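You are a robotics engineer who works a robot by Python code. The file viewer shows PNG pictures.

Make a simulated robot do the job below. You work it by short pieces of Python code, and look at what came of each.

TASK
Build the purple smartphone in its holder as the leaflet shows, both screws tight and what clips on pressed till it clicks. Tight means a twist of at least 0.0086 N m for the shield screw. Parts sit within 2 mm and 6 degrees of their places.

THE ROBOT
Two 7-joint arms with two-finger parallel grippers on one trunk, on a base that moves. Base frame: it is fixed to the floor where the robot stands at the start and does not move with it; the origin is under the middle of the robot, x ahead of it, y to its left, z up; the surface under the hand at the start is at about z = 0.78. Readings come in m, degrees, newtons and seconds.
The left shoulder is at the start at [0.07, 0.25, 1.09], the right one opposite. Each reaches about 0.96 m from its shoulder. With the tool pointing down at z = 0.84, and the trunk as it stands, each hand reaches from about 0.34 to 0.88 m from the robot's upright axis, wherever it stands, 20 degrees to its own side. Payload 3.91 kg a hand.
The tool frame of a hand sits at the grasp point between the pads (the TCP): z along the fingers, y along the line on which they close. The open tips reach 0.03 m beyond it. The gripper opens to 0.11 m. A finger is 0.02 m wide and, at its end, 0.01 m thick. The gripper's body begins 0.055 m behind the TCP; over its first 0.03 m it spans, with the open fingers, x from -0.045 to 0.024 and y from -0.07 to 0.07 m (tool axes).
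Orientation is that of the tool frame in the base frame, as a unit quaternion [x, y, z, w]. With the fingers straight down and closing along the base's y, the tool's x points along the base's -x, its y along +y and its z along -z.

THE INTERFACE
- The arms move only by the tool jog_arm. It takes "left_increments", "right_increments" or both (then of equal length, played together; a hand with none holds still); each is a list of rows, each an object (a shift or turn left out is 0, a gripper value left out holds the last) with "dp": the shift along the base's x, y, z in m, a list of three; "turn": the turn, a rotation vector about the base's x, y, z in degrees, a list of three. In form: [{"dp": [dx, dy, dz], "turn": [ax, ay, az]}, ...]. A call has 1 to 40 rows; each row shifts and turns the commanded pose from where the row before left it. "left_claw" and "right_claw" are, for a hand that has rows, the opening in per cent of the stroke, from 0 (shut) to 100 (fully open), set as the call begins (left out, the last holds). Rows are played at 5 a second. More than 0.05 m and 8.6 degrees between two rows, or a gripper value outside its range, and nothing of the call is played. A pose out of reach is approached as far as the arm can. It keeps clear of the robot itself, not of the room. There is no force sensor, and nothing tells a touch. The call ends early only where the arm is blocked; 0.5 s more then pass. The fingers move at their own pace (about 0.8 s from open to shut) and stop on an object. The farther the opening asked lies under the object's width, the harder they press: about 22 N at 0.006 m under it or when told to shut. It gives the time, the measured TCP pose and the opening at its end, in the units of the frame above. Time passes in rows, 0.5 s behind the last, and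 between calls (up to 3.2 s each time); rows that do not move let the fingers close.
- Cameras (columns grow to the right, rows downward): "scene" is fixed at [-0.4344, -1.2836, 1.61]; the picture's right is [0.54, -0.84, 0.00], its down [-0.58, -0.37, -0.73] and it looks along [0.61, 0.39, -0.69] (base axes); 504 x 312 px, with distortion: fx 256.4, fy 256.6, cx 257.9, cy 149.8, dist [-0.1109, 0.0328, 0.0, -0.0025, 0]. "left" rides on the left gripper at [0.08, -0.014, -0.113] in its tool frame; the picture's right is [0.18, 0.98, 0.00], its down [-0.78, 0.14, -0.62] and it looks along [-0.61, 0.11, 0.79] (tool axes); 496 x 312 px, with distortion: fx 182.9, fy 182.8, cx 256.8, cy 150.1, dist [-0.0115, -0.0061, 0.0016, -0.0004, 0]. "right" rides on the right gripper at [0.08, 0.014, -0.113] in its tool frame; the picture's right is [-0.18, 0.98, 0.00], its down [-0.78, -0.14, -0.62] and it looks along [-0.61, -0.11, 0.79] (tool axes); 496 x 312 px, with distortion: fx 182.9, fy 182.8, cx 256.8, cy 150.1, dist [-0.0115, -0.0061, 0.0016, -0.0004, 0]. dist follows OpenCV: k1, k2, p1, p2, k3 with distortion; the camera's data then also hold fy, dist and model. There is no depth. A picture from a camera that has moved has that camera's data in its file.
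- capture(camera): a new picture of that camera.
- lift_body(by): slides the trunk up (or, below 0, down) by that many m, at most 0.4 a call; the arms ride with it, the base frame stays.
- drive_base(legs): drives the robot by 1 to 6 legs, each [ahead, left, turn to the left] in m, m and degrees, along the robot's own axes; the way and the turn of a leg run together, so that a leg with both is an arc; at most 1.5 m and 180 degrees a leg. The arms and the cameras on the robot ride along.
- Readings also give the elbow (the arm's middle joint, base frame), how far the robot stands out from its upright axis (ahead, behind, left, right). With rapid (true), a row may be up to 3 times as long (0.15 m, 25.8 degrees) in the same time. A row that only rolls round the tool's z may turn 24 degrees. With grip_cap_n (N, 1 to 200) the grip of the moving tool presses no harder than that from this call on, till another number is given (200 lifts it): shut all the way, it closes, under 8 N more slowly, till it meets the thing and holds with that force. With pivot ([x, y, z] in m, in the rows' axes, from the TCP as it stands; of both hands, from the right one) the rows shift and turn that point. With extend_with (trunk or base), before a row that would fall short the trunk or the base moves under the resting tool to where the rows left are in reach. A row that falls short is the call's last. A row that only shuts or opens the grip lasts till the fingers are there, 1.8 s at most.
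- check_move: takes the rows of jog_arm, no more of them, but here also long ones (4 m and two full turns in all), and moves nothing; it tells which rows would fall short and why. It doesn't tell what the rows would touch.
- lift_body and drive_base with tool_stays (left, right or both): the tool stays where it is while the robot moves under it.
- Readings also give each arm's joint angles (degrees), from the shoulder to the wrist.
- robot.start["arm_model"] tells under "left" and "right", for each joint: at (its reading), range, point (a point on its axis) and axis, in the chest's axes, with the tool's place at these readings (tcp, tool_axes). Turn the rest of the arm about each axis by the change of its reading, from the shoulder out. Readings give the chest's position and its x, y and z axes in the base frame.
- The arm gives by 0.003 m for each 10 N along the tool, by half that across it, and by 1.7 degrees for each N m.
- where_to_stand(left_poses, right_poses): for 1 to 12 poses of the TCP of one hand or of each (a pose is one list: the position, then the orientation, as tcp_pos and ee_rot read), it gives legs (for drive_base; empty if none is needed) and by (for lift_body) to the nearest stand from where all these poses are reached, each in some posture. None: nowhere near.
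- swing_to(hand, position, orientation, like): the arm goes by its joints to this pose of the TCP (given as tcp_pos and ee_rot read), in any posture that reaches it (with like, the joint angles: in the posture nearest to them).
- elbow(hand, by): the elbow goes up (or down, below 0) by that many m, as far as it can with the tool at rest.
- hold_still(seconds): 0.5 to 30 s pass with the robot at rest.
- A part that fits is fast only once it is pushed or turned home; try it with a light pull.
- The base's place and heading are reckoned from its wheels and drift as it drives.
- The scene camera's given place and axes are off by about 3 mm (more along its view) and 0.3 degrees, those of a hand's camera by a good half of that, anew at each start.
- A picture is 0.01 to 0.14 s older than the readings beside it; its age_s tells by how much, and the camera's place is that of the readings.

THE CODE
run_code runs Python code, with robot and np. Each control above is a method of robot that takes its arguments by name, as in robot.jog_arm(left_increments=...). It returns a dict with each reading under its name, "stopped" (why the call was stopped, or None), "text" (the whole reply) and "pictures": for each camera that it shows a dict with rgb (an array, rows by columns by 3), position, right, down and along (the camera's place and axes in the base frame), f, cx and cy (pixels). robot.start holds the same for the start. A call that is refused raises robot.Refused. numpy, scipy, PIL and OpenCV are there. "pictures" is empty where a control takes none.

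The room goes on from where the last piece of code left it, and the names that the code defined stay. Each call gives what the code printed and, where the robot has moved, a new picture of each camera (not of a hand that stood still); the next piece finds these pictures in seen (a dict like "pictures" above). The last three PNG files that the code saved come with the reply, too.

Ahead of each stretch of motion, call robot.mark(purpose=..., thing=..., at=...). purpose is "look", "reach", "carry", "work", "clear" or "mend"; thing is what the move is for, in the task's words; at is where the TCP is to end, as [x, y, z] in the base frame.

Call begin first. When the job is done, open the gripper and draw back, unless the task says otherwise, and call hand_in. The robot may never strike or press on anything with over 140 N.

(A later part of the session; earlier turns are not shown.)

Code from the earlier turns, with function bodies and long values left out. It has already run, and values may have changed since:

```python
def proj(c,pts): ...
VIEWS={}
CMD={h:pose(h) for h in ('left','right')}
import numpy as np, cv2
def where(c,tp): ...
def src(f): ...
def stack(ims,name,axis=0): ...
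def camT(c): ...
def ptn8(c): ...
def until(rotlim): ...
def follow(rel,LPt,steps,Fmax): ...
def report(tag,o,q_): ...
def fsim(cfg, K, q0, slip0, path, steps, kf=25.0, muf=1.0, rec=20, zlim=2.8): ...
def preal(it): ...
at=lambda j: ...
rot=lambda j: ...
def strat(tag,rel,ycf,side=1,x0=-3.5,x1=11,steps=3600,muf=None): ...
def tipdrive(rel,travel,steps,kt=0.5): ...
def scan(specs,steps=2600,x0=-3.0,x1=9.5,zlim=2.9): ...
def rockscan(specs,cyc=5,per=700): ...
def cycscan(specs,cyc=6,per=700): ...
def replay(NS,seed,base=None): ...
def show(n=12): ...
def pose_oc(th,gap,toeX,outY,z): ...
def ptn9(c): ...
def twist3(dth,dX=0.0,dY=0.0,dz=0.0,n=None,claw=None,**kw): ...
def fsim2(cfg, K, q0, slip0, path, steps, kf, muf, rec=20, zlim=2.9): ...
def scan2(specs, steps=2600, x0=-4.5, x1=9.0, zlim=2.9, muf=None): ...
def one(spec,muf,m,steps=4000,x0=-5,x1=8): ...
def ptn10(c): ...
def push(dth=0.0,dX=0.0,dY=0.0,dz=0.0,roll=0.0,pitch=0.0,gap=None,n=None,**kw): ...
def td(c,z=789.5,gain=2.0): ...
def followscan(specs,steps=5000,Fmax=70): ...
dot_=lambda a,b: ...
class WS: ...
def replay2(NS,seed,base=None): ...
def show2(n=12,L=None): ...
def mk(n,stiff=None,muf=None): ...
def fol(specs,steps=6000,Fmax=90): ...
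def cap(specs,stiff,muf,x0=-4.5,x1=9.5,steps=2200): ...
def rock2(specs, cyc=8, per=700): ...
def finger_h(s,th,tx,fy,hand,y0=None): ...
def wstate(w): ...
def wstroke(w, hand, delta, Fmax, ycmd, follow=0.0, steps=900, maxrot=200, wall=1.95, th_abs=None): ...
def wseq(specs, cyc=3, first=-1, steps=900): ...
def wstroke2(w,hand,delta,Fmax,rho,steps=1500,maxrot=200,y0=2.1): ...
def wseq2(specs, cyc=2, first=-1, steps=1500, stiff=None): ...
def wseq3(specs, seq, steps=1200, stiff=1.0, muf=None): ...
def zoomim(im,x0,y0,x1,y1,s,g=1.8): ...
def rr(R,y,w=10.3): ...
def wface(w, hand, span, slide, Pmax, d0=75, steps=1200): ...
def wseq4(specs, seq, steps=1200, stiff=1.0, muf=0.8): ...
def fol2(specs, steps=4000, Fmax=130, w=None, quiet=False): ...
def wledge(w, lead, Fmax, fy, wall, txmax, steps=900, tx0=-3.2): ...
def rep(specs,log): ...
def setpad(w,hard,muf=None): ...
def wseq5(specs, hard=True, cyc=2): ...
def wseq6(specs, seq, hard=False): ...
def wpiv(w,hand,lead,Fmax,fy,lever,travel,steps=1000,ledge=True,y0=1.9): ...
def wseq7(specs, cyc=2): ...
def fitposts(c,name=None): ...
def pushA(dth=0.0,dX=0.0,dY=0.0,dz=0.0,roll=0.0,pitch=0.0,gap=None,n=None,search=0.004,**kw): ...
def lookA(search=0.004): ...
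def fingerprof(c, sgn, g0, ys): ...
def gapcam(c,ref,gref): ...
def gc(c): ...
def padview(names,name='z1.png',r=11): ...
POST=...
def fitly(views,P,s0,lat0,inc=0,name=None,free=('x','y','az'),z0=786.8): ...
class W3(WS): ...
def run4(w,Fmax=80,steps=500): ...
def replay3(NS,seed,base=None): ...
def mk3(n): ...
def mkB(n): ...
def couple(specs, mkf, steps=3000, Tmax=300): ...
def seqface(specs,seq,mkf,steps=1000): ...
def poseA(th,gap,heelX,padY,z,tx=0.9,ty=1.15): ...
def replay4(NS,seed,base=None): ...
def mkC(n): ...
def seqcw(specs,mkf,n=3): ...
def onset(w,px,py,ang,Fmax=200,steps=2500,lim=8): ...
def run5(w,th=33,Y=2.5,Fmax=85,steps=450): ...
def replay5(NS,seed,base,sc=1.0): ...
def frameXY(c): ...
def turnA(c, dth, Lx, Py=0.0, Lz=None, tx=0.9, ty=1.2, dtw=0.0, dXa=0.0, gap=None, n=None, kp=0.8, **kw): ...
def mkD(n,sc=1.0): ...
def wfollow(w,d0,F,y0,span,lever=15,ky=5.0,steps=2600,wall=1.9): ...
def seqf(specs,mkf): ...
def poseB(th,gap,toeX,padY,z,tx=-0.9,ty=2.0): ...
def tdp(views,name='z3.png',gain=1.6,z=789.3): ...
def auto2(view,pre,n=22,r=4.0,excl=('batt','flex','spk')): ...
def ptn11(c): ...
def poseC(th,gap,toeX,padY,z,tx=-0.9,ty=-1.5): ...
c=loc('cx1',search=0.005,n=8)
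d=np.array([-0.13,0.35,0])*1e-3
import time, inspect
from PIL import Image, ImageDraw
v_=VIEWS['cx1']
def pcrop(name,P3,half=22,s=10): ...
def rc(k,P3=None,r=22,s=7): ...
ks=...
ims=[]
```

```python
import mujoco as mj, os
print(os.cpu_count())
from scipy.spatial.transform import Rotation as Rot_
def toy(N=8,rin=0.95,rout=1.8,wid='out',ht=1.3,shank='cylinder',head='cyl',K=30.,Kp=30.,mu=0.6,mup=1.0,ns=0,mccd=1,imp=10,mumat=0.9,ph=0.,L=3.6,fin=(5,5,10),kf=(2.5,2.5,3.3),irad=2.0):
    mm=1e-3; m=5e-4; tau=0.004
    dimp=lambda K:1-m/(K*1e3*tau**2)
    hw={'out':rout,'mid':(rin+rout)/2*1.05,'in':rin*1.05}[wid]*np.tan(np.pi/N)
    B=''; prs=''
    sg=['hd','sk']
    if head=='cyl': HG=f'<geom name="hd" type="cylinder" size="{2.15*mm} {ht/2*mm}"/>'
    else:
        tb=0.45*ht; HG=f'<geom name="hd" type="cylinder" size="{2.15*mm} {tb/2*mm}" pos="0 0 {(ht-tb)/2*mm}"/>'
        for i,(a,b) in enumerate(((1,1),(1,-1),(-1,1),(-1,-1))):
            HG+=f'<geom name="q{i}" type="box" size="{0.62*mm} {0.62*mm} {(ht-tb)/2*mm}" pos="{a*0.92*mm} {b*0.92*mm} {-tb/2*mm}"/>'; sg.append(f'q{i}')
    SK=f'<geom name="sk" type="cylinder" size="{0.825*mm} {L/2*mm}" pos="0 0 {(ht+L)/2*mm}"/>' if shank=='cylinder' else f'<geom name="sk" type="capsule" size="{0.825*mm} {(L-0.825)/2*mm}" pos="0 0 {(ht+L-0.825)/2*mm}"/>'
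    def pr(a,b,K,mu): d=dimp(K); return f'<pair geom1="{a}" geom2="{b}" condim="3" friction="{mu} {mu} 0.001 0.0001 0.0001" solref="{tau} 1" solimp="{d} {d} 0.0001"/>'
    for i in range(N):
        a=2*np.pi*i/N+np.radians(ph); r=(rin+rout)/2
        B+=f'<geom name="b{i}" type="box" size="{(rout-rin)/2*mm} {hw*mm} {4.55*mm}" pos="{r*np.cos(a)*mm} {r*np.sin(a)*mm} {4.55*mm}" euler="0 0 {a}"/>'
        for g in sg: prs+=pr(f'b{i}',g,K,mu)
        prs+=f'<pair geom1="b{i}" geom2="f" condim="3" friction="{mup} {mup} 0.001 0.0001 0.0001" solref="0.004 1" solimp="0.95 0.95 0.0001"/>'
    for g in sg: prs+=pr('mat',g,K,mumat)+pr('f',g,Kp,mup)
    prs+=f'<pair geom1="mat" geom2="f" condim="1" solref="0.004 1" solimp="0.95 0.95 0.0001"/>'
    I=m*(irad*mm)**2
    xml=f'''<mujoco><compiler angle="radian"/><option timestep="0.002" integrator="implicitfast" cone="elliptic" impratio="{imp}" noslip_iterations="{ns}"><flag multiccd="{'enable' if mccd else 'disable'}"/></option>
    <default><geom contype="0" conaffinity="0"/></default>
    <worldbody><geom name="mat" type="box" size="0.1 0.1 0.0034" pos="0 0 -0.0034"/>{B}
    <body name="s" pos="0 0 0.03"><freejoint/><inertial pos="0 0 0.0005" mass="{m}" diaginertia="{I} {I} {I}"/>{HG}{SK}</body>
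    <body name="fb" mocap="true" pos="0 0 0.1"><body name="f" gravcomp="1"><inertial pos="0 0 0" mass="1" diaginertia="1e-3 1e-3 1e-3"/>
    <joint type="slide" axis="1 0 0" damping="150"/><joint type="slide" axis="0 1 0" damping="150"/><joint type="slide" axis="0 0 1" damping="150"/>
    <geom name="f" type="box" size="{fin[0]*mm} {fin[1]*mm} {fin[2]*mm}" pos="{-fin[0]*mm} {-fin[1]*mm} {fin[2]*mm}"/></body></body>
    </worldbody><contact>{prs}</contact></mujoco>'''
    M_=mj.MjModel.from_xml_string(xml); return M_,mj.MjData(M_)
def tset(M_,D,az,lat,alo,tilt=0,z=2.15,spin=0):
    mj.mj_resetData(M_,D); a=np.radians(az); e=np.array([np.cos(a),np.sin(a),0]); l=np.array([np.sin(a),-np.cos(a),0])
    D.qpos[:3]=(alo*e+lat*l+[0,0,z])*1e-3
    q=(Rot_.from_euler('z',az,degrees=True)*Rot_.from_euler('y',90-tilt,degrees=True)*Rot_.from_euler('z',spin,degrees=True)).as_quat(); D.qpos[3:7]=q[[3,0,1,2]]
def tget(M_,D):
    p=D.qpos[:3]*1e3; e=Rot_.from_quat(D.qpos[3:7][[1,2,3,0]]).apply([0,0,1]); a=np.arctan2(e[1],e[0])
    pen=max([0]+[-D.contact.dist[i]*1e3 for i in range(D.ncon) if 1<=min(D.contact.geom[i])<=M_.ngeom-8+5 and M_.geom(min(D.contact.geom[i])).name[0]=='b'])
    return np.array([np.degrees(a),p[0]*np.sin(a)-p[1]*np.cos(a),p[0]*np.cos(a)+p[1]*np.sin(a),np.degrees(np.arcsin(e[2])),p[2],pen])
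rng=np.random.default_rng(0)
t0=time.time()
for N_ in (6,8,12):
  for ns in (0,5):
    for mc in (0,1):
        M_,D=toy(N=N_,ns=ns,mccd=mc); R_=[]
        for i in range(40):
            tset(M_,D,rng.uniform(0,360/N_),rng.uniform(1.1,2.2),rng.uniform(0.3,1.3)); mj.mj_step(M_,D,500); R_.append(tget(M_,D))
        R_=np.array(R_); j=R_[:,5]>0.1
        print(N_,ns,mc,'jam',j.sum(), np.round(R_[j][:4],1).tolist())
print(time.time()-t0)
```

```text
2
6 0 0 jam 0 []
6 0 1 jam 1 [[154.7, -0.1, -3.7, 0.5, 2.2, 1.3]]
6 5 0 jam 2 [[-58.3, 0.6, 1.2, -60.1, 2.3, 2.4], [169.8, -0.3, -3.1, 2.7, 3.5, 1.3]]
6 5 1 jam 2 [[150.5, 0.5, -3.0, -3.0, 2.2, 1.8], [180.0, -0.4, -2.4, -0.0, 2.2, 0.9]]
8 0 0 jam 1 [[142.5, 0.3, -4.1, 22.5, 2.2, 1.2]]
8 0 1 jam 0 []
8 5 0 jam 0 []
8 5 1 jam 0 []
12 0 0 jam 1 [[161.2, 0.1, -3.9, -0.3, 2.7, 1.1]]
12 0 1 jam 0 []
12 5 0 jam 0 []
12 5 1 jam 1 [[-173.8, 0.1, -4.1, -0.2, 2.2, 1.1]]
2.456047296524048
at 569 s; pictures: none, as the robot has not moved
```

```python
def settle(M_,D,n1=120,n2=200,vmax=0.01):
    for i in range(n1):
        mj.mj_step(M_,D); D.qvel[:6]=0
    mj.mj_step(M_,D,n2)
def creepin(M_,D,n=150,ds=0.02):
    q0=D.qpos.copy()
    for i in range(n):
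        q0[:]=D.qpos; mj.mj_step(M_,D); v=D.qvel.copy(); s_=max(np.linalg.norm(v[:3]),np.linalg.norm(v[3:6])*2e-3)*0.002*1e3
        if s_>ds: v*=ds/s_; D.qpos[:]=q0; mj.mj_integratePos(M_,D.qpos,v,0.002)
        D.qvel[:]=0
t0=time.time()
for hd_ in ('cyl','box'):
 for N_ in (6,8,12):
  for ns in (0,5):
    for mc in (0,1):
        M_,D=toy(N=N_,ns=ns,mccd=mc,head=hd_,mu=0.8); R_=[]
        for i in range(40):
            tset(M_,D,rng.uniform(0,360/N_),rng.uniform(0.8,2.2),rng.uniform(0.0,1.3),spin=rng.uniform(0,90)); creepin(M_,D); mj.mj_step(M_,D,300); R_.append(tget(M_,D))
        R_=np.array(R_); j=R_[:,5]>0.1
        print(hd_,N_,ns,mc,'jam',j.sum(), np.round(R_[j][:4],1).tolist())
print(time.time()-t0)
```

```text
cyl 6 0 0 jam 0 []
cyl 6 0 1 jam 0 []
cyl 6 5 0 jam 0 []
cyl 6 5 1 jam 0 []
cyl 8 0 0 jam 0 []
cyl 8 0 1 jam 0 []
cyl 8 5 0 jam 1 [[35.2, 1.1, 0.2, 0.0, 2.2, 1.4]]
cyl 8 5 1 jam 0 []
cyl 12 0 0 jam 0 []
cyl 12 0 1 jam 0 []
cyl 12 5 0 jam 0 []
cyl 12 5 1 jam 0 []
box 6 0 0 jam 38 [[1.2, 1.2, 1.1, 0.0, 2.0, 0.7], [29.8, 1.4, 0.4, 0.2, 2.1, 0.8], [2.0, 1.2, 1.1, -0.1, 2.0, 0.7], [2.6, 1.2, 1.1, -0.1, 2.1, 0.7]]
box 6 0 1 jam 39 [[31.4, 2.4, 0.4, -1.1, 2.2, 1.0], [29.9, 1.5, 0.5, 0.5, 2.2, 0.9], [29.9, 1.5, 0.5, 0.5, 2.3, 0.9], [29.8, 1.4, 0.5, 1.0, 2.2, 0.9]]
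box 6 5 0 jam 40 [[12.4, 1.2, 0.2, 0.0, 2.1, 1.3], [21.9, 1.4, 0.7, -0.0, 2.1, 0.8], [16.3, 1.5, 0.5, 1.3, 2.2, 0.9], [44.8, 1.5, 0.8, 0.1, 2.2, 1.1]]
box 6 5 1 jam 40 [[0.1, 1.6, 1.3, -0.0, 2.2, 1.1], [15.1, 1.5, 0.6, -0.0, 2.2, 0.8], [13.4, 1.6, 0.6, -0.0, 2.1, 0.8], [59.9, 1.2, 1.3, 0.2, 2.2, 0.5]]
box 8 0 0 jam 39 [[39.6, 1.4, 0.3, 0.0, 2.1, 0.7], [39.6, 1.4, 0.3, 0.1, 2.2, 0.7], [-3.7, 1.4, 0.4, -0.1, 2.1, 0.8], [0.3, 2.3, 0.3, -0.1, 2.1, 0.9]]
box 8 0 1 jam 34 [[-0.0, 1.5, 1.1, 1.7, 2.3, 1.1], [-7.8, 1.5, 0.4, -0.7, 2.2, 0.8], [1.1, 2.2, 0.8, -1.9, 2.2, 0.9], [38.0, 1.4, 0.4, 0.3, 2.2, 0.7]]
box 8 5 0 jam 40 [[14.8, 1.0, 0.2, 0.2, 2.2, 1.0], [18.2, 1.4, 0.5, 0.0, 2.2, 0.9], [41.3, 0.9, 0.2, 1.2, 2.2, 1.0], [13.3, 1.3, 1.3, -0.0, 2.2, 0.7]]
box 8 5 1 jam 39 [[15.4, 1.7, 0.9, 0.0, 2.2, 0.8], [20.0, 1.5, 0.5, 0.0, 2.1, 0.9], [31.6, 1.7, 0.4, -0.0, 2.1, 1.0], [28.9, 1.5, 0.3, 0.0, 2.1, 0.9]]
box 12 0 0 jam 39 [[34.9, 1.7, 0.4, 0.8, 2.1, 0.8], [18.1, 1.5, 0.2, -0.0, 2.2, 0.7], [12.2, 1.6, 0.3, -0.2, 2.3, 0.6], [12.3, 1.6, 0.3, 0.2, 2.1, 0.6]]
box 12 0 1 jam 32 [[28.6, 1.4, 0.1, 0.0, 2.2, 0.7], [35.6, 1.5, 0.4, -0.3, 2.2, 0.7], [35.5, 1.5, 0.4, -0.3, 2.2, 0.7], [28.0, 1.5, 0.1, -0.4, 2.2, 0.7]]
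box 12 5 0 jam 40 [[13.7, 0.9, 0.1, -0.3, 2.2, 0.9], [58.3, 2.2, 0.0, 0.0, 2.1, 0.6], [28.4, 2.2, 0.0, -0.0, 2.1, 0.6], [28.1, 2.4, -0.0, -1.6, 2.3, 0.7]]
box 12 5 1 jam 40 [[30.0, 2.2, -0.1, -0.0, 2.1, 0.7], [0.1, 1.5, 0.1, 0.0, 2.2, 0.7], [10.6, 0.9, 1.1, -0.0, 2.1, 0.7], [30.6, 1.1, 0.5, -0.0, 2.1, 0.7]]
25.04901647567749
at 569 s; pictures: none, as the robot has not moved
```

```python
class Toy:
    def __init__(s,P):
        s.P=P; mm=1e-3; m=5e-4; tau=0.004
        N=P['N']; rin=P['rin']; rout=1.8; ht=P['ht']; L=3.6; tb=P['tb']*ht; sl=P['sl']
        dimp=lambda K:1-m/(K*1e3*tau**2)
        hw={'out':rout,'mid':(rin+rout)/2*1.05}[P['wid']]*np.tan(np.pi/N)
        B=''; prs=''; AS=''; sg=['sk']; HG=''
        if P['head']!='full':
            HG=f'<geom name="hd" type="cylinder" size="{2.15*mm} {tb/2*mm}" pos="0 0 {(ht-tb)/2*mm}"/>'; sg.append('hd')
        if P['head']=='box':
            o=P['bo']
            for i,(a,b) in enumerate(((1,1),(1,-1),(-1,1),(-1,-1))):
                HG+=f'<geom name="q{i}" type="box" size="{(o-sl)/2*mm} {(o-sl)/2*mm} {(ht-tb)/2*mm}" pos="{a*(o+sl)/2*mm} {b*(o+sl)/2*mm} {-tb/2*mm}"/>'; sg.append(f'q{i}')
        else:
            a0=np.arcsin(sl/2.15); pts=[(sl,sl)]+[(2.15*np.cos(a),2.15*np.sin(a)) for a in np.linspace(a0,np.pi/2-a0,5)]
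            z1=ht/2 if P['head']=='full' else ht/2-tb
            AS='<asset><mesh name="sec" vertex="'+' '.join(f'{x*mm} {y*mm} {z*mm}' for x,y in pts for z in (-ht/2,z1))+'"/></asset>'
            for i in range(4): HG+=f'<geom name="q{i}" type="mesh" mesh="sec" euler="0 0 {i*np.pi/2}"/>'; sg.append(f'q{i}')
        SK=f'<geom name="sk" type="cylinder" size="{0.825*mm} {L/2*mm}" pos="0 0 {(ht+L)/2*mm}"/>' if P['shank']=='cylinder' else f'<geom name="sk" type="capsule" size="{0.825*mm} {(L-0.825)/2*mm}" pos="0 0 {(ht+L-0.825)/2*mm}"/>'
        def pr(a,b,K,mu): d=dimp(K); return f'<pair geom1="{a}" geom2="{b}" condim="3" friction="{mu} {mu} 0.001 0.0001 0.0001" solref="{tau} 1" solimp="{d} {d} 0.0001"/>'
        for i in range(N):
            a=2*np.pi*i/N; r=(rin+rout)/2
            B+=f'<geom name="b{i}" type="box" size="{(rout-rin)/2*mm} {hw*mm} {4.55*mm}" pos="{r*np.cos(a)*mm} {r*np.sin(a)*mm} {4.55*mm}" euler="0 0 {a}"/>'
            for g in sg: prs+=pr(f'b{i}',g,P['K'],P['mu'])
            prs+=f'<pair geom1="b{i}" geom2="f" condim="3" friction="1 1 0.001 0.0001 0.0001" solref="0.004 1" solimp="0.9 0.9 0.0001"/>'
        for g in sg: prs+=pr('mat',g,P['K'],P['mumat'])+pr('f',g,P['Kp'],P['mup'])
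        prs+=f'<pair geom1="mat" geom2="f" condim="1" solref="0.004 1" solimp="0.95 0.95 0.0001"/>'
        I=m*(P['irad']*mm)**2
        xml=f'''<mujoco><compiler angle="radian"/><option timestep="0.002" integrator="implicitfast" cone="elliptic" impratio="{P['imp']}" noslip_iterations="{P['ns']}" iterations="30"><flag multiccd="{'enable' if P['mc'] else 'disable'}"/></option>{AS}
        <default><geom contype="0" conaffinity="0"/></default>
        <worldbody><geom name="mat" type="box" size="0.1 0.1 0.0034" pos="0 0 -0.0034"/>{B}
        <body name="s" pos="0 0 0.03"><freejoint/><inertial pos="0 0 0.0005" mass="{m}" diaginertia="{I} {I} {I}"/>{HG}{SK}</body>
        <body name="f" gravcomp="1"><inertial pos="0 0 0" mass="2" diaginertia="1e-2 1e-2 1e-2"/>
        <joint type="slide" axis="1 0 0" damping="200" stiffness="2500"/><joint type="slide" axis="0 1 0" damping="200" stiffness="2500"/><joint type="slide" axis="0 0 1" damping="200" stiffness="3300"/><joint type="hinge" axis="0 0 1" damping="2" stiffness="100"/>
        <geom name="f" type="box" size="0.005 0.005 0.01" pos="-0.005 -0.005 0.01" euler="0.001 0 0"/></body>
        </worldbody><contact>{prs}</contact></mujoco>'''
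        s.M=mj.MjModel.from_xml_string(xml); s.D=mj.MjData(s.M); s.N=N; s.gf=s.M.geom('f').id; s.kf=np.array([2.5,2.5,3.3]); s.away()
    def away(s): s.put([0,0,60],0)
    def put(s,p,th):
        s.D.qpos[7:10]=np.array(p)*1e-3; s.D.qpos[10]=np.radians(th); s.D.qvel[6:]=0; s.M.qpos_spring[7:11]=s.D.qpos[7:11]
    def init(s,az,lat,alo,spin):
        tset(s.M,s.D,az,lat,alo,spin=spin); s.away(); q0=s.D.qpos.copy()
        for i in range(100):
            q0[:]=s.D.qpos; mj.mj_step(s.M,s.D); v=s.D.qvel.copy(); s_=max(np.linalg.norm(v[:3]),np.linalg.norm(v[3:6])*2e-3)*2
            if s_>0.02: v*=0.02/s_; s.D.qpos[:]=q0; mj.mj_integratePos(s.M,s.D.qpos,v,0.002)
            s.D.qvel[:]=0
        mj.mj_step(s.M,s.D,200)
    def get(s):
        D=s.D; p=D.qpos[:3]*1e3; w,x,y,z=D.qpos[3:7]; e=np.array([2*(x*z+w*y),2*(y*z-w*x),1-2*(x*x+y*y)]); a=np.arctan2(e[1],e[0])
        g=D.contact.geom[:D.ncon]; k=((g>=1)&(g<=s.N)).any(1)&(g!=s.gf).all(1); pen=max(0,-D.contact.dist[:D.ncon][k].min()*1e3) if k.any() else 0
        return np.array([np.degrees(a),p[0]*np.sin(a)-p[1]*np.cos(a),p[0]*np.cos(a)+p[1]*np.sin(a),np.degrees(np.arcsin(np.clip(e[2],-1,1))),p[2],pen])
    def F(s): return (s.M.qpos_spring[7:10]-s.D.qpos[7:10])*1e3*s.kf
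    def tgt(s,p,th): s.M.qpos_spring[7:10]=np.array(p)*1e-3; s.M.qpos_spring[10]=np.radians(th)
    def fp(s): return s.D.qpos[7:10]*1e3
    def save(s): return s.D.qpos.copy()
    def load(s,q): mj.mj_resetData(s.M,s.D); s.D.qpos[:]=q; s.away(); mj.mj_forward(s.M,s.D)
    def release(s):
        p0=s.M.qpos_spring[7:10]*1e3; F=s.F(); th=np.degrees(s.M.qpos_spring[10]); p1=s.fp()-F/max(1e-6,np.linalg.norm(F))*3
        for t in np.linspace(0,1,15): s.tgt(p0+(p1-p0)*t,th); mj.mj_step(s.M,s.D,10)
        mj.mj_step(s.M,s.D,40); s.away(); mj.mj_step(s.M,s.D,100); return s.get()
def E_(a): a=np.radians(a); return np.array([np.cos(a),np.sin(a),0])
wrap=lambda a:(a+180)%360-180
def cwroll(T,turn=45,Fmax=70,drag=0,dl=20,X0=2.6,z=0.3,rate=1.0):
    # finger corner in the crook; pad normal (+y of finger) pushes cw. finger frame: x toward the post side
    g=T.get(); az=g[0]; a0=az; th=az+180+dl*0  # +y = az-90 (cw push), +x = -e
    l=E_(az-90); e=E_(az)
    T.put(e*(X0+0.3)+l*(g[1]-1.1)+[0,0,z],th+dl*0); f=0; fm=0; tot=0; prev=az; thc=az
    for i in range(400):
        g=T.get(); d=wrap(g[0]-prev); prev=g[0]; tot+=d
        if g[5]<0.05 or -tot>turn: break
        thc+=np.clip(wrap(g[0]-thc),-1.5,1.5)
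        f=min(f+rate,Fmax) if d>-1 else max(f-3*rate,0); fm=max(fm,f); e=E_(thc); l=E_(thc-90); p=T.fp()
        T.tgt(p+l*f/2.5+e*((X0+0.3-p@e)*2+drag*min(f/30,1)/2.5)+[0,0,z-p[2]],thc+180); mj.mj_step(T.M,T.D,5)
        if i>Fmax/rate+60 and -tot<15: break
    g=T.release(); return wrap(g[0]-a0),fm,g
def ledge(T,Fmax=92,Y=2.3,z=0.3,out=0,rate=1.5,turn=60,dth=0):
    g=T.get(); az=g[0]; a0=az; l=E_(az-90); e=E_(az)
    # toe face (+x) pushes along e ; finger lies on the l side (-y = l)
    T.put(e*(g[2]-1.0)+l*Y+[0,0,z],az+dth); f=0; fm=0; tot=0; prev=az; thc=az; slip=0
    for i in range(300):
        g=T.get(); d=wrap(g[0]-prev); prev=g[0]; tot+=d
        if g[5]<0.05 or tot>turn: break
        thc+=np.clip(wrap(g[0]-thc),-1,1); f=min(f+rate,Fmax); fm=max(fm,f); e=E_(thc); l=E_(thc-90); p=T.fp()
        if p@e>g[2]+2.0: slip=1; break
        T.tgt(p+e*f/2.5+l*((Y-p@l)*3+out*min(f/40,1)/2.5)+[0,0,z-p[2]],thc+dth); mj.mj_step(T.M,T.D,5)
        if i>Fmax/rate+50 and tot<15: break
    if slip: T.away(); mj.mj_step(T.M,T.D,150); g=T.get()
    else: g=T.release()
    return wrap(g[0]-a0),fm,slip,g
def sampleP(r):
    K=float(np.exp(r.uniform(np.log(6),np.log(60))))
    return dict(N=int(r.choice([6,8,8,8,10,12])),rin=r.uniform(0.85,1.15),wid=r.choice(['out','out','mid']),ht=r.uniform(1.1,1.5),tb=r.uniform(0.25,0.55),sl=r.uniform(0.2,0.45),bo=r.uniform(1.45,1.7),head=r.choice(['box','sec','full']),shank=r.choice(['cylinder','capsule']),K=K,Kp=float(np.clip(K*np.exp(r.normal(0,0.3)),12,45)),mu=r.uniform(0.3,1.0),mumat=r.uniform(0.6,1.0),mup=r.uniform(1,1.5),irad=r.uniform(1.5,4),imp=int(r.choice([5,10,20])),ns=int(r.choice([0,0,3])),mc=int(r.choice([0,1,1])))
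t0=time.time(); r_=np.random.default_rng(1)
for i in range(24):
    P=sampleP(r_); T=Toy(P); T.init(r_.uniform(0,60),r_.uniform(1.2,2),r_.uniform(0.4,1.1),r_.uniform(0,90)); g0=T.get()
    if g0[5]<0.1: print(i,P['head'],P['N'],'free'); continue
    q=T.save(); a=cwroll(T); T.load(q); b=ledge(T)
    print(i,P['head'],P['N'],P['ns'],P['mc'],'K%.0f'%P['K'],np.round(g0,1),'cw %.0f F%.0f'%a[:2],np.round(a[2][1:],1),'| ledge %.0f F%.0f s%d'%b[:3],np.round(b[3][1:],1))
print(time.time()-t0)
```

```text
0 box 10 3 0 K19 [47.2  1.4  0.2 -0.   2.3  0.7] cw -59 F22 [ 1.4  0.4 -0.2  2.3  0.7] | ledge 76 F44 s0 [1.3 0.1 0.2 2.3 0.7]
1 box 8 0 1 K11 [26.5  1.5  0.6  2.6  2.2  0.8] cw -45 F7 [ 1.5  0.6 -2.1  2.2  0.8] | ledge 45 F27 s0 [1.5 0.6 2.7 2.2 0.8]
2 sec 12 free
3 full 10 3 1 K43 [24.6  1.6  0.5 -2.   2.2  0.6] cw -4 F70 [ 1.4  0.3 -0.1  2.2  0.5] | ledge 44 F66 s0 [1.5 0.5 0.1 2.2 0.5]
4 box 12 0 0 K23 [16.5  1.9  0.3  0.8  2.4  0.7] cw -82 F14 [1.4 0.5 2.1 2.2 1. ] | ledge 38 F60 s0 [1.4 0.5 2.3 2.4 1. ]
5 sec 8 free
6 sec 12 0 1 K7 [ 2.8  2.3  0.4 -3.   2.5  0.7] cw 63 F6 [46.7 -9.9  0.3  2.1  0. ] | ledge 69 F18 s0 [ -2.9  -2.6 -24.2   2.2   0. ]
7 full 8 0 0 K12 [38.1  1.4  0.3 -0.7  2.   0.7] cw -45 F14 [ 1.4  0.2 -0.   2.1  0.7] | ledge 44 F27 s1 [1.4 0.2 0.  2.1 0.7]
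8 full 12 3 0 K20 [62.8  2.2  0.3  0.1  2.3  0.8] cw -31 F14 [2.1 0.4 0.7 2.4 0.9] | ledge -54 F36 s0 [ -6.3  -7.8 -24.    2.2   0. ]
9 full 8 0 1 K52 [43.8  1.4  0.2 -0.   2.1  0.8] cw -50 F70 [ 1.4  0.3 -0.   2.2  0.7] | ledge 85 F78 s0 [ 1.4  0.3 -0.   2.1  0.7]
10 sec 8 0 1 K12 [-63.4   1.5   0.4  -3.    2.2   0.7] cw -87 F10 [1.6 0.4 3.  2.2 0.7] | ledge 48 F22 s0 [  4.3   1.  -20.2   2.3   0. ]
11 sec 8 3 0 K44 [41.5  1.6  0.6 -2.   2.2  1. ] cw -88 F54 [-4.9 18.7 -8.1  2.2  0. ] | ledge -69 F51 s0 [-11.2 -66.2 -10.4   2.2   0. ]
12 sec 10 3 1 K9 [89.   2.6 -0.1  1.5  2.4  0.9] cw -40 F4 [ 52.  -35.3 -13.4   2.2   0. ] | ledge 39 F18 s1 [ -2.2 -15.9  27.8   2.2   0. ]
13 sec 10 0 0 K14 [32.5  2.4  0.3  2.6  2.4  0.7] cw -166 F4 [-19.4  -9.9  15.    2.2   0. ] | ledge 94 F21 s1 [-101.5  -52.5   27.5    1.     0. ]
14 box 6 0 1 K16 [ 0.2  1.   1.2 -0.1  2.   0.6] cw -59 F38 [ 1.   1.2 -0.   2.1  0.4] | ledge 0 F34 s1 [ 1.1  1.2 -0.4  2.   0.4]
15 sec 12 3 0 K8 [56.   2.6  0.  -2.1  2.2  0.5] cw -25 F6 [ 3.3  0.6 -0.7  2.1  0.5] | ledge -16 F22 s0 [ -4.2  -6.2 -24.2   2.2   0. ]
16 full 12 0 1 K13 [57.   2.  -0.   1.9  2.4  0.9] cw -52 F15 [ 1.4  0.3 -0.   2.6  0.7] | ledge 35 F26 s1 [ 2.5  0.2 -1.7  2.5  0.8]
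17 sec 8 0 0 K53 [ 7.3  1.6  0.7 -1.8  2.2  0.8] cw -45 F63 [ 1.6  0.7 -1.8  2.2  0.8] | ledge 133 F50 s0 [79.1 14.1 90.   0.6  0. ]
18 full 6 0 1 K11 [25.7  1.5  0.4 -0.1  2.1  0.5] cw -56 F18 [1.7 0.4 1.  2.1 0.6] | ledge 64 F22 s0 [ 1.7  0.4 -1.2  2.2  0.6]
19 box 8 0 1 K20 [43.4  2.4  0.2  0.1  2.4  0.9] cw -31 F13 [ 12.   -3.9 -20.3   2.2   0. ] | ledge 31 F39 s0 [ 0.9  8.6 90.   0.6  0. ]
20 box 8 3 1 K14 [46.3  1.8  0.6 -1.3  2.4  1. ] cw -40 F26 [1.1 1.4 0.1 2.3 0.7] | ledge 137 F30 s0 [ 15.1  -2.7 -24.2   2.2   0. ]
21 sec 8 free
22 sec 8 3 1 K21 [38.9  1.8  0.1  0.   2.2  1.1] cw -35 F70 [1.6 1.4 0.1 3.  1.1] | ledge 127 F52 s1 [ 32.4 -57.9   2.1   2.2   0. ]
23 sec 8 0 1 K11 [41.8  2.1  0.2 -1.   2.2  1.1] cw 148 F11 [ -2.9  -2.9 -20.2   2.2   0. ] | ledge 58 F24 s1 [ 9.1 -9.9 90.   0.6  0. ]
2.917778968811035
at 569 s; pictures: none, as the robot has not moved
```

```python
from concurrent.futures import ThreadPoolExecutor
def sampleP(r):
    K=float(np.exp(r.uniform(np.log(15),np.log(150))))
    return dict(N=int(r.choice([8,8,8,8,8,8,6,10])),rin=r.uniform(0.85,1.2),wid=r.choice(['out','out','mid']),ht=r.uniform(1.1,1.6),tb=r.uniform(0.25,0.55),sl=r.uniform(0.2,0.45),bo=r.uniform(1.45,1.7),head=r.choice(['box','sec','full']),shank=r.choice(['cylinder','capsule']),K=K,Kp=float(np.exp(r.uniform(np.log(15),np.log(70)))),mu=r.uniform(0.3,1.0),mumat=r.uniform(0.6,1.0),mup=r.uniform(1,1.5),irad=r.uniform(1.5,4),imp=int(r.choice([5,10,20])),ns=int(r.choice([0,0,3])),mc=int(r.choice([0,1,1])))
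def trial(seed):
    r=np.random.default_rng(seed); P=sampleP(r); T=Toy(P); T.init(r.uniform(0,60),r.uniform(1.2,2),r.uniform(0.4,1.1),r.uniform(0,90)); g=T.get()
    if g[5]<0.1: return 'free0',None
    tot=0; Fs=[]
    for k in range(6):
        a=cwroll(T,turn=35,Fmax=68)
        if a[2][5]<0.1: return 'freecw',None
        if a[0]>-15: return 'stuck',None
        tot+=a[0]; Fs.append(a[1])
        if k==0 and a[1]<22: return 'soft',None
        if k==1:
            q=T.save(); b=ledge(T,Fmax=85)
            if b[3][5]<0.1 or b[0]>15: return 'ledge',None
            T.load(q)
        if tot<-160: break
    g=T.get()
    if np.median(Fs)<30: return 'soft',None
    return 'ok',dict(P=P,q=T.save(),g=g,Fs=Fs,lf=b[1],slip=b[2],seed=seed)
ENS=[]; from collections import Counter; cnt=Counter(); t0=time.time(); sd_=1000
with ThreadPoolExecutor(2) as ex:
    while time.time()-t0<90:
        for w,e in ex.map(trial,range(sd_,sd_+40)):
            cnt[w]+=1
            if e: ENS.append(e)
        sd_+=40
print(cnt)
for e in ENS[:70]: P=e['P']; print(P['head'],P['N'],P['ns'],P['mc'],P['shank'][:3],'K%.0f Kp%.0f'%(P['K'],P['Kp']),np.round(e['g'][1:],1),np.round(e['Fs']),e['lf'],e['slip'])
```

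```text
Counter({'stuck': 410, 'ledge': 205, 'freecw': 172, 'free0': 127, 'soft': 105, 'ok': 21})
sec 10 0 0 cyl K104 Kp29 [1.5 0.7 2.6 2.2 0.8] [41. 41. 41. 42.] 61.5 1
sec 10 0 0 cyl K109 Kp28 [ 1.4  0.5 -2.7  2.4  1. ] [31. 33. 34. 33.] 64.5 1
box 8 0 0 cyl K141 Kp51 [ 1.5  0.4 -1.9  2.2  0.7] [50. 50. 50. 50.] 85 0
box 8 0 1 cyl K74 Kp54 [ 1.5  0.5 -0.6  2.3  0.7] [68. 68. 68. 68.] 85 0
box 8 0 0 cap K34 Kp20 [ 1.2  1.1 -0.   2.2  0.7] [44. 48. 51. 48. 51. 48.] 57.0 1
sec 8 0 1 cyl K130 Kp69 [ 1.6  0.5 -1.3  2.2  0.8] [41. 44. 48. 46.] 85 1
box 8 0 1 cyl K60 Kp26 [1.5 0.6 0.5 2.2 0.6] [34. 38. 34. 34.] 85 1
box 8 0 1 cyl K17 Kp65 [1.4 1.1 0.  2.4 0.7] [40. 36. 63. 51. 45. 58.] 64.5 0
full 8 0 0 cyl K89 Kp43 [1.4 0.5 0.7 2.1 0.6] [46. 46. 46. 46.] 49.5 0
full 8 0 1 cyl K31 Kp31 [1.6 0.4 0.6 2.3 0.5] [42. 38. 42. 42. 42.] 39.0 0
full 8 3 1 cap K86 Kp44 [ 1.5  0.4 -0.   2.2  0.8] [68. 68. 68. 68. 68.] 85 0
full 10 0 0 cap K83 Kp37 [ 1.6  0.3 -0.7  2.2  0.7] [62. 62. 62. 62. 62.] 52.5 1
full 8 3 1 cyl K88 Kp53 [ 1.5  0.4 -0.   2.1  0.5] [68. 68. 68. 68.] 58.5 0
full 10 0 0 cap K50 Kp23 [1.6 0.3 0.9 2.2 0.7] [50. 50. 50. 50. 50.] 43.5 1
full 8 0 1 cap K31 Kp40 [ 1.5  0.3 -0.   2.6  0.8] [39. 66. 66. 66.] 85 0
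box 10 0 1 cyl K33 Kp16 [1.3 0.9 0.2 2.6 0.7] [46. 46. 47. 45. 45.] 58.5 1
box 10 0 1 cap K78 Kp35 [1.3 1.1 0.3 2.2 0.6] [68. 68. 68. 68. 68.] 85 0
box 8 0 1 cap K76 Kp55 [ 1.4  0.3 -2.   2.3  0.8] [68. 68. 68. 68.] 85 0
box 8 0 1 cyl K71 Kp20 [1.6 0.5 1.4 2.1 0.5] [31. 30. 32. 33.] 70.5 1
full 8 0 0 cyl K73 Kp47 [ 1.5  0.5 -0.8  2.2  0.6] [37. 37. 37. 37.] 42.0 0
sec 10 0 1 cyl K96 Kp43 [1.5 0.4 2.1 2.2 0.9] [57. 60. 63. 61. 56.] 85 1
at 569 s; pictures: none, as the robot has not moved
```

```python
def trial2(seed):
    r=np.random.default_rng(seed); P=sampleP(r); P['N']=8 if r.random()<0.9 else 10
    K0=P['K']; P['K']=25.; Kp=P['Kp']; P['Kp']=60.
    T=Toy(P); T.init(r.uniform(0,60),r.uniform(1.2,2),r.uniform(0.4,1.1),r.uniform(0,90)); g=T.get()
    if g[5]<0.1: return 'free0',None
    for k in range(2):
        a=cwroll(T,turn=30,Fmax=120,rate=1.5)
        if a[2][5]<0.1: return 'freecw',None
        if a[0]>-15: return 'stuck0',None
    q=T.save(); P['K']=float(25*r.uniform(38,52)/a[1]); P['Kp']=Kp=float(np.exp(r.uniform(np.log(22),np.log(70))))
    if P['K']>300: return 'soft',None
    T=Toy(P); T.load(q); mj.mj_step(T.M,T.D,100); tot=0; Fs=[]
    for k in range(4):
        a=cwroll(T,turn=30,Fmax=66)
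        if a[2][5]<0.1: return 'freecw2',None
        if a[0]>-15: return 'stuck',None
        tot+=a[0]; Fs.append(a[1])
        if tot<-80: break
    q=T.save(); g=T.get(); b=ledge(T,Fmax=80)
    moved=b[3][5]<0.1 or abs(b[0])>15 or (b[1]<79 and not b[2])
    return ('okL' if moved else 'ok'),dict(P=P,q=q,g=g,Fs=Fs,lf=b[1],slip=b[2],moved=moved,seed=seed)
ENS2=[]; cnt=Counter(); t0=time.time(); sd_=5000
with ThreadPoolExecutor(2) as ex:
    while time.time()-t0<110:
        for w,e in ex.map(trial2,range(sd_,sd_+40)):
            cnt[w]+=1
            if e: ENS2.append(e)
        sd_+=40
print(cnt)
EG=[e for e in ENS2 if not e['moved']]
print(Counter((e['P']['head'],e['P']['ns'],e['P']['mc']) for e in EG))
print(np.round(np.percentile([e['g'][1:] for e in EG],[10,50,90],axis=0),2), np.percentile([e['lf'] for e in EG],[10,50,90]), np.percentile([e['P']['K'] for e in EG],[10,50,90]))
```

```text
Counter({'stuck0': 319, 'okL': 300, 'freecw': 181, 'free0': 133, 'stuck': 62, 'ok': 24, 'freecw2': 20, 'soft': 1})
Counter({(np.str_('sec'), 0, 1): 6, (np.str_('sec'), 0, 0): 5, (np.str_('full'), 0, 0): 5, (np.str_('sec'), 3, 0): 4, (np.str_('sec'), 3, 1): 1, (np.str_('box'), 3, 0): 1, (np.str_('box'), 0, 0): 1, (np.str_('box'), 0, 1): 1})
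[[ 1.44  0.25 -1.88  2.16  0.63]
 [ 1.53  0.45 -0.5   2.23  0.77]
 [ 1.64  0.61  2.73  2.57  0.92]] [46.95 63.75 80.  ] [ 50.14160474  88.35640628 126.17480254]
at 569 s; pictures: none, as the robot has not moved
```

```python
Z_=np.array([0,0,1.])
def fpath(T,p0,th,segs,check=True):
    # segs: list of (target offset vector from p0 in mm (spring rest), nsteps)
    T.put(p0,th); cur=np.zeros(3); fm=np.zeros(3)
    for d,n in segs:
        for t in np.linspace(0,1,n+1)[1:]:
            T.tgt(p0+cur+(d-cur)*t,th); mj.mj_step(T.M,T.D,10); fm=np.maximum(fm,np.abs(T.F()))
        cur=np.array(d,float)
    return fm
def fin(T,a0):
    T.away(); mj.mj_step(T.M,T.D,150); g=T.get(); return dict(free=g[5]<0.08,daz=wrap(g[0]-a0),g=g)
def s_down(T,X0=3.0,F=80,dl=0,de=0):
    g=T.get(); e=E_(g[0]); l=E_(g[0]-90)
    p0=e*X0+l*(g[1]+4)+Z_*3.6; d=-Z_*(F/3.3+2)
    segs=[(d,40)]
    if dl or de: d2=d+l*dl/2.5+e*de/2.5; segs+=[(d2,40),(d2,10),(d,10)]
    else: segs+=[(d,15)]
    fpath(T,p0,g[0]+180,segs+[(Z_*3,25)]); return fin(T,g[0])
def s_rim(T,Y=2.3,F=80,dl=0,de=0,X=5):
    g=T.get(); e=E_(g[0]); l=E_(g[0]-90)
    p0=e*X+l*Y+Z_*4.9; d=-Z_*(F/3.3+1)
    segs=[(d,30)]
    if dl or de: d2=d+l*dl/2.5+e*de/2.5; segs+=[(d2,40),(d2,10),(d2+Z_*(F/3.3+5),10)]
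    else: segs+=[(d,15),(Z_*3,25)]
    fpath(T,p0,g[0],segs); return fin(T,g[0])
def s_axial(T,F=80):
    g=T.get(); e=E_(g[0]); l=E_(g[0]-90)
    p0=e*(g[2]+4.6)+l*(g[1]+4)+Z_*0.3; d=-e*(F/2.5+1)
    fpath(T,p0,g[0]+180,[(d,50),(d,15),(e*2,20)]); return fin(T,g[0])
def s_ccw(T,F=65,X0=3.0):
    g=T.get(); e=E_(g[0]); l=E_(g[0]-90)
    p0=e*X0+l*(g[1]+1.1)+Z_*0.3; d=-l*(F/2.5+1)
    fpath(T,p0,g[0]+90,[(d,50),(d,15),(l*2,20)]) if False else None
    # finger occupies +e,+l quadrant: its -x = +l , -y = +e  -> x=-l, y=-e  (th=az+90)
    fpath(T,p0,g[0]+90,[(d,50),(d,15),(l*2,20)]); return fin(T,g[0])
def s_cw(T,**k):
    a0=T.get()[0]; a=cwroll(T,**k); return dict(free=a[2][5]<0.08,daz=a[0],g=a[2])
def s_ledge(T,**k):
    a=ledge(T,**k); return dict(free=a[3][5]<0.08,daz=a[0],g=a[3])
TOYS=[(e,Toy(e['P'])) for e in EG+[e for e in ENS2 if e['moved']][:50]]
def evals(fn,name,**k):
    def one_(et):
        e,T=et; T.load(e['q']); return fn(T,**k)
    with ThreadPoolExecutor(2) as ex: R=list(ex.map(one_,TOYS))
    n=len(EG); f=np.array([r['free'] for r in R]); dz=np.array([r['daz'] for r in R]); G_=np.array([r['g'] for r in R])
    print('%-34s free %.2f | %.2f  rolled cw %.2f ccw %.2f'%(name+str(k),f[:n].mean(),f[n:].mean(),(~f&(dz<-15)).mean(),(~f&(dz>15)).mean()),'stuck lat/alo/tilt/z',np.round(np.percentile(G_[~f][:,1:5],[10,90],axis=0).T,1).tolist() if (~f).any() else '')
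    return R
t0=time.time()
evals(s_down,'down',X0=3.0); evals(s_down,'down',X0=2.3); evals(s_down,'down',X0=3.0,dl=50); evals(s_down,'down',X0=3.0,de=50); evals(s_down,'down',X0=3.0,dl=-50)
evals(s_rim,'rim'); evals(s_rim,'rim',dl=75); evals(s_rim,'rim',de=75); evals(s_rim,'rim',dl=55,de=55)
evals(s_axial,'axial'); evals(s_ccw,'ccw'); evals(s_cw,'cw',drag=25); evals(s_ledge,'ledge',Fmax=110,out=15)
print(time.time()-t0)
```

```text
down{'X0': 3.0}                    free 0.04 | 0.12  rolled cw 0.04 ccw 0.03 stuck lat/alo/tilt/z [[1.4, 1.6], [0.2, 0.8], [-2.1, 1.9], [2.0, 2.3]]
down{'X0': 2.3}                    free 0.00 | 0.14  rolled cw 0.04 ccw 0.03 stuck lat/alo/tilt/z [[1.4, 1.6], [0.2, 0.8], [-3.0, 1.7], [2.0, 2.2]]
down{'X0': 3.0, 'dl': 50}          free 0.04 | 0.28  rolled cw 0.14 ccw 0.09 stuck lat/alo/tilt/z [[1.4, 1.6], [0.2, 0.6], [-2.1, 1.6], [2.1, 2.3]]
down{'X0': 3.0, 'de': 50}          free 0.04 | 0.24  rolled cw 0.04 ccw 0.03 stuck lat/alo/tilt/z [[1.4, 1.6], [0.2, 0.7], [-2.0, 2.2], [2.1, 2.4]]
down{'X0': 3.0, 'dl': -50}         free 0.04 | 0.18  rolled cw 0.07 ccw 0.05 stuck lat/alo/tilt/z [[1.4, 1.6], [0.2, 0.7], [-1.9, 2.0], [2.1, 2.4]]
rim{}                              free 0.00 | 0.02  rolled cw 0.04 ccw 0.04 stuck lat/alo/tilt/z [[1.4, 1.7], [0.2, 0.8], [-1.7, 2.1], [2.0, 2.4]]
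rim{'dl': 75}                      free 0.00 | 0.02  rolled cw 0.03 ccw 0.04 stuck lat/alo/tilt/z [[1.4, 1.7], [0.2, 0.8], [-2.0, 1.8], [2.0, 2.4]]
rim{'de': 75}                      free 0.04 | 0.06  rolled cw 0.04 ccw 0.01 stuck lat/alo/tilt/z [[1.4, 1.7], [0.1, 0.8], [-2.0, 2.3], [2.1, 2.4]]
rim{'dl': 55, 'de': 55}            free 0.04 | 0.02  rolled cw 0.04 ccw 0.03 stuck lat/alo/tilt/z [[1.4, 1.7], [0.2, 0.8], [-2.1, 1.9], [2.1, 2.4]]
axial{}                            free 0.00 | 0.00  rolled cw 0.49 ccw 0.01 stuck lat/alo/tilt/z [[1.3, 1.6], [0.1, 0.7], [-1.8, 1.4], [2.1, 2.6]]
ccw{}                              free 0.04 | 0.04  rolled cw 0.11 ccw 0.49 stuck lat/alo/tilt/z [[1.4, 1.6], [0.2, 0.6], [-1.7, 2.2], [2.1, 2.6]]
cw{'drag': 25}                     free 0.00 | 0.16  rolled cw 0.19 ccw 0.00 stuck lat/alo/tilt/z [[1.3, 1.6], [0.2, 0.8], [-1.9, 2.1], [2.1, 2.7]]
ledge{'Fmax': 110, 'out': 15}      free 0.08 | 0.10  rolled cw 0.01 ccw 0.53 stuck lat/alo/tilt/z [[1.4, 1.7], [0.1, 0.6], [-1.6, 1.6], [2.2, 2.6]]
44.75240659713745
at 569 s; pictures: none, as the robot has not moved
```

```python
_orig=mj.MjModel.from_xml_string
class ToyC(Toy):
    def __init__(s,P,kind='connect'):
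        class _MM:
            @staticmethod
            def from_xml_string(x):
                eq='<equality><connect body1="f" body2="s" anchor="0 0 0" active="false" solref="0.004 1" solimp="0.9999 0.9999 0.0001"/><weld body1="f" body2="s" active="false" torquescale="0.004" solref="0.004 1" solimp="0.9999 0.9999 0.0001"/></equality></mujoco>'
                return _orig(x.replace('</mujoco>',eq).replace('pos="-0.005 -0.005 0.01" euler','pos="0 0 0.1" euler'))
        g_=Toy.__init__.__globals__; old=g_['mj']
        import types; fake=types.SimpleNamespace(MjModel=_MM,MjData=old.MjData)
        g_['mj']=fake
        try: Toy.__init__(s,P)
        finally: g_['mj']=old
def s_pt(T,pt=(0,0,0),d=(0,0,1),Fmax=260,weld=False,travel=12):
    g=T.get(); e=E_(g[0]); l=E_(g[0]-90); c0=T.D.qpos[:3]*1e3; p0=c0+e*pt[0]+l*pt[1]+Z_*pt[2]; dv=e*d[0]+l*d[1]+Z_*d[2]; dv=dv/np.linalg.norm(dv)
    Rq=Rot_.from_quat(T.D.qpos[3:7][[1,2,3,0]]); loc_=Rq.inv().apply(p0-c0)*1e-3
    T.put(p0,0); k=1 if weld else 0
    if weld: T.M.eq_data[1,:3]=loc_; T.M.eq_data[1,3:6]=0; T.M.eq_data[1,6:10]=T.D.qpos[3:7]
    else: T.M.eq_data[0,:3]=0; T.M.eq_data[0,3:6]=loc_
    T.D.eq_active[k]=1; f=0; fm=0; ok=False
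    for i in range(200):
        f+=3; 
        if f>Fmax: break
        p=T.fp(); T.tgt(p+dv*f/T.kf,0); mj.mj_step(T.M,T.D,8); fm=f
        if T.get()[5]<0.05: ok=True; break
        if (p-p0)@dv>travel: break
    T.D.eq_active[k]=0; r=fin(T,g[0]); r['F']=fm; return r
TOYC=[(e,ToyC(e['P'])) for e in EG+[e for e in ENS2 if e['moved']][:24]]
def evalc(name,**k):
    def one_(et):
        e,T=et; T.load(e['q']); return s_pt(T,**k)
    with ThreadPoolExecutor(2) as ex: R=list(ex.map(one_,TOYC))
    n=len(EG); f=np.array([r['free'] for r in R]); F=np.array([r['F'] for r in R])
    print('%-26s free %.2f | %.2f  F pct'%(name,f[:n].mean(),f[n:].mean()),np.percentile(F[:n],[20,50,80]),np.percentile(F[n:],[20,50,80]))
    return R
t0=time.time()
evalc('centre up',pt=(0,0,0),d=(0,0,1)); evalc('root up',pt=(1.5,0,0),d=(0,0,1)); evalc('mid up',pt=(2.5,0,0),d=(0,0,1)); evalc('tip up',pt=(3.8,0,0),d=(0,0,1))
evalc('tip down',pt=(3.8,0,0),d=(0,0,-1)); evalc('rim up',pt=(0,1.8,0),d=(0,0,1))
evalc('centre lateral',pt=(0,0,0),d=(0,1,0)); evalc('centre fwd',pt=(0,0,0),d=(1,0,0)); evalc('centre back',pt=(0,0,0),d=(-1,0,0)); evalc('centre diag',pt=(0,0,0),d=(1,1,0)); evalc('weld lateral',d=(0,1,0),weld=True); evalc('weld up',d=(0,0,1),weld=True)
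print(time.time()-t0)
```

```text
centre up                  free 0.92 | 0.96  F pct [106.8 150.  220.2] [118.8 145.5 187.2]
root up                    free 0.67 | 0.96  F pct [120.  175.5 258. ] [126.  154.5 188.4]
mid up                     free 0.71 | 0.83  F pct [147.  223.5 258. ] [116.4 147.  180.6]
tip up                     free 0.58 | 0.96  F pct [148.8 258.  258. ] [ 92.4 132.  171. ]
tip down                   free 0.04 | 0.33  F pct [258. 258. 258.] [169.8 258.  258. ]
rim up                     free 0.92 | 1.00  F pct [121.8 180.  232.2] [112.8 139.5 174. ]
centre lateral             free 0.92 | 0.88  F pct [141.6 195.  223.2] [105.  138.  172.2]
centre fwd                 free 0.88 | 0.92  F pct [ 97.8 154.5 217.2] [ 82.8 111.  166.2]
centre back                free 0.88 | 0.88  F pct [123.  187.5 232.2] [124.2 157.5 195.6]
centre diag                free 0.88 | 0.92  F pct [ 99.  175.5 228. ] [ 85.8 105.  175.2]
weld lateral               free 0.92 | 0.88  F pct [141.6 187.5 223.2] [106.8 138.  172.2]
weld up                    free 0.92 | 0.96  F pct [106.8 148.5 221.4] [118.8 148.5 184.2]
14.36620020866394
at 569 s; pictures: none, as the robot has not moved
```

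```python
def s_hold(T,pt=(2.2,0,0),d=(0,0,1),F=80,tmax=8.):
    g=T.get(); e=E_(g[0]); l=E_(g[0]-90); c0=T.D.qpos[:3]*1e3; p0=c0+e*pt[0]+l*pt[1]+Z_*pt[2]; dv=e*d[0]+l*d[1]+Z_*d[2]; dv=dv/np.linalg.norm(dv)
    Rq=Rot_.from_quat(T.D.qpos[3:7][[1,2,3,0]]); loc_=Rq.inv().apply(p0-c0)*1e-3
    T.put(p0,0); T.M.eq_data[0,:3]=0; T.M.eq_data[0,3:6]=loc_; T.D.eq_active[0]=1; t=0; h=[]
    while t<tmax:
        f=min(F,F*t/0.5); p=T.fp(); T.tgt(p+dv*f/T.kf,0); mj.mj_step(T.M,T.D,20); t+=0.04; g2=T.get(); h.append(g2)
        if g2[5]<0.05: break
    T.D.eq_active[0]=0; r=fin(T,g[0]); r['t']=t; r['h']=np.array(h); return r
t0=time.time()
for e,T in TOYC[:24]:
    T.load(e['q']); r=s_hold(T,F=80,tmax=5); P=e['P']; h=r['h']
    print(P['head'],P['ns'],P['mc'],'imp',P['imp'],'K%.0f mu%.1f'%(P['K'],P['mu']),'ncon',T.D.ncon,'free',r['free'],'t %.1f'%r['t'],'tilt/z under load',np.round(h[-2,3:5],1),'rate %.2f'%((h[-2,4]-h[len(h)//2,4])/(0.04*(len(h)/2))))
print(time.time()-t0)
for k in ['sh4','sh6','sc5','f1','m2','ph1','sc2','sh2']:
    v=VIEWS[k]
    print(k,np.round(v['p']*1e3),[np.round(proj(v,np.array(p_)*1e-3)).ravel() for p_ in ([752,-403,792],[752,-525,790])])
```

```text
sec 0 0 imp 5 K49 mu0.7 ncon 4 free True t 2.0 tilt/z under load [33.8 10. ] rate 4.52
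sec 0 1 imp 20 K49 mu0.9 ncon 17 free False t 5.0 tilt/z under load [0.4 7.4] rate 1.10
sec 0 0 imp 5 K81 mu0.7 ncon 2 free True t 2.0 tilt/z under load [28.9 10. ] rate 4.21
sec 0 0 imp 5 K116 mu0.6 ncon 1 free True t 2.0 tilt/z under load [26.3 10.1] rate 4.44
full 0 0 imp 5 K103 mu0.4 ncon 26 free False t 5.0 tilt/z under load [1.2 8.2] rate 1.19
sec 0 1 imp 5 K78 mu0.9 ncon 1 free True t 4.0 tilt/z under load [21.6 10. ] rate 2.13
sec 0 1 imp 10 K56 mu1.0 ncon 6 free True t 4.8 tilt/z under load [33.5  9.9] rate 1.67
sec 3 0 imp 5 K94 mu0.4 ncon 0 free True t 1.8 tilt/z under load [4.7 9.9] rate 1.70
sec 3 1 imp 5 K105 mu0.4 ncon 3 free True t 1.3 tilt/z under load [-2.1  9.5] rate 6.14
full 0 0 imp 5 K91 mu0.3 ncon 1 free True t 3.4 tilt/z under load [31.4 10.8] rate 3.19
sec 0 0 imp 5 K102 mu0.5 ncon 0 free True t 1.5 tilt/z under load [32.9 11.3] rate 7.03
sec 0 1 imp 10 K164 mu0.6 ncon 3 free True t 4.4 tilt/z under load [15.8 10.5] rate 1.92
sec 0 1 imp 10 K74 mu0.6 ncon 0 free True t 2.6 tilt/z under load [5.1 9.9] rate 2.67
full 0 0 imp 20 K69 mu0.3 ncon 18 free False t 5.0 tilt/z under load [9.9 6. ] rate 0.77
sec 3 0 imp 10 K73 mu0.3 ncon 17 free False t 5.0 tilt/z under load [0.1 8.2] rate 0.03
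full 0 0 imp 5 K52 mu0.3 ncon 4 free True t 2.4 tilt/z under load [17.6  9.8] rate 3.78
sec 3 0 imp 5 K140 mu0.3 ncon 0 free True t 0.8 tilt/z under load [2.7 9.3] rate 12.39
sec 0 0 imp 5 K123 mu0.5 ncon 1 free True t 1.6 tilt/z under load [18.2 10.1] rate 5.28
sec 3 0 imp 20 K128 mu0.5 ncon 0 free True t 3.4 tilt/z under load [20.5 10. ] rate 0.69
full 0 0 imp 10 K44 mu0.3 ncon 0 free True t 3.2 tilt/z under load [17.7  8.7] rate 2.37
sec 0 1 imp 5 K103 mu0.6 ncon 3 free True t 3.2 tilt/z under load [11.  10.2] rate 2.97
box 3 0 imp 5 K55 mu0.8 ncon 19 free False t 5.0 tilt/z under load [10.2  2.1] rate 0.01
box 0 0 imp 10 K99 mu0.3 ncon 2 free True t 0.6 tilt/z under load [15.  10.9] rate 24.60
box 0 1 imp 5 K86 mu0.3 ncon 1 free True t 0.7 tilt/z under load [5.5 9.8] rate 16.84
3.3039438724517822
sh4 [ 686. -335.  849.] [array([192., 151.]), array([ 85., 137.])]
sh6 [ 719. -337.  849.] [array([193., 128.]), array([ 75., 112.])]
sc5 [ 782. -390.  836.] [array([248.,  82.]), array([99., 59.])]
f1 [ 775. -455.  833.] [array([308., 134.]), array([221.,  23.])]
m2 [ 784. -386.  859.] [array([246.,  70.]), array([111.,  46.])]
ph1 [ 721. -401.  828.] [array([242., 143.]), array([111.,  88.])]
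sc2 [ 707. -407.  828.] [array([255., 157.]), array([138., 141.])]
sh2 [ 643. -495.  825.] [array([313., 202.]), array([221., 191.])]
at 569 s; pictures: none, as the robot has not moved
```

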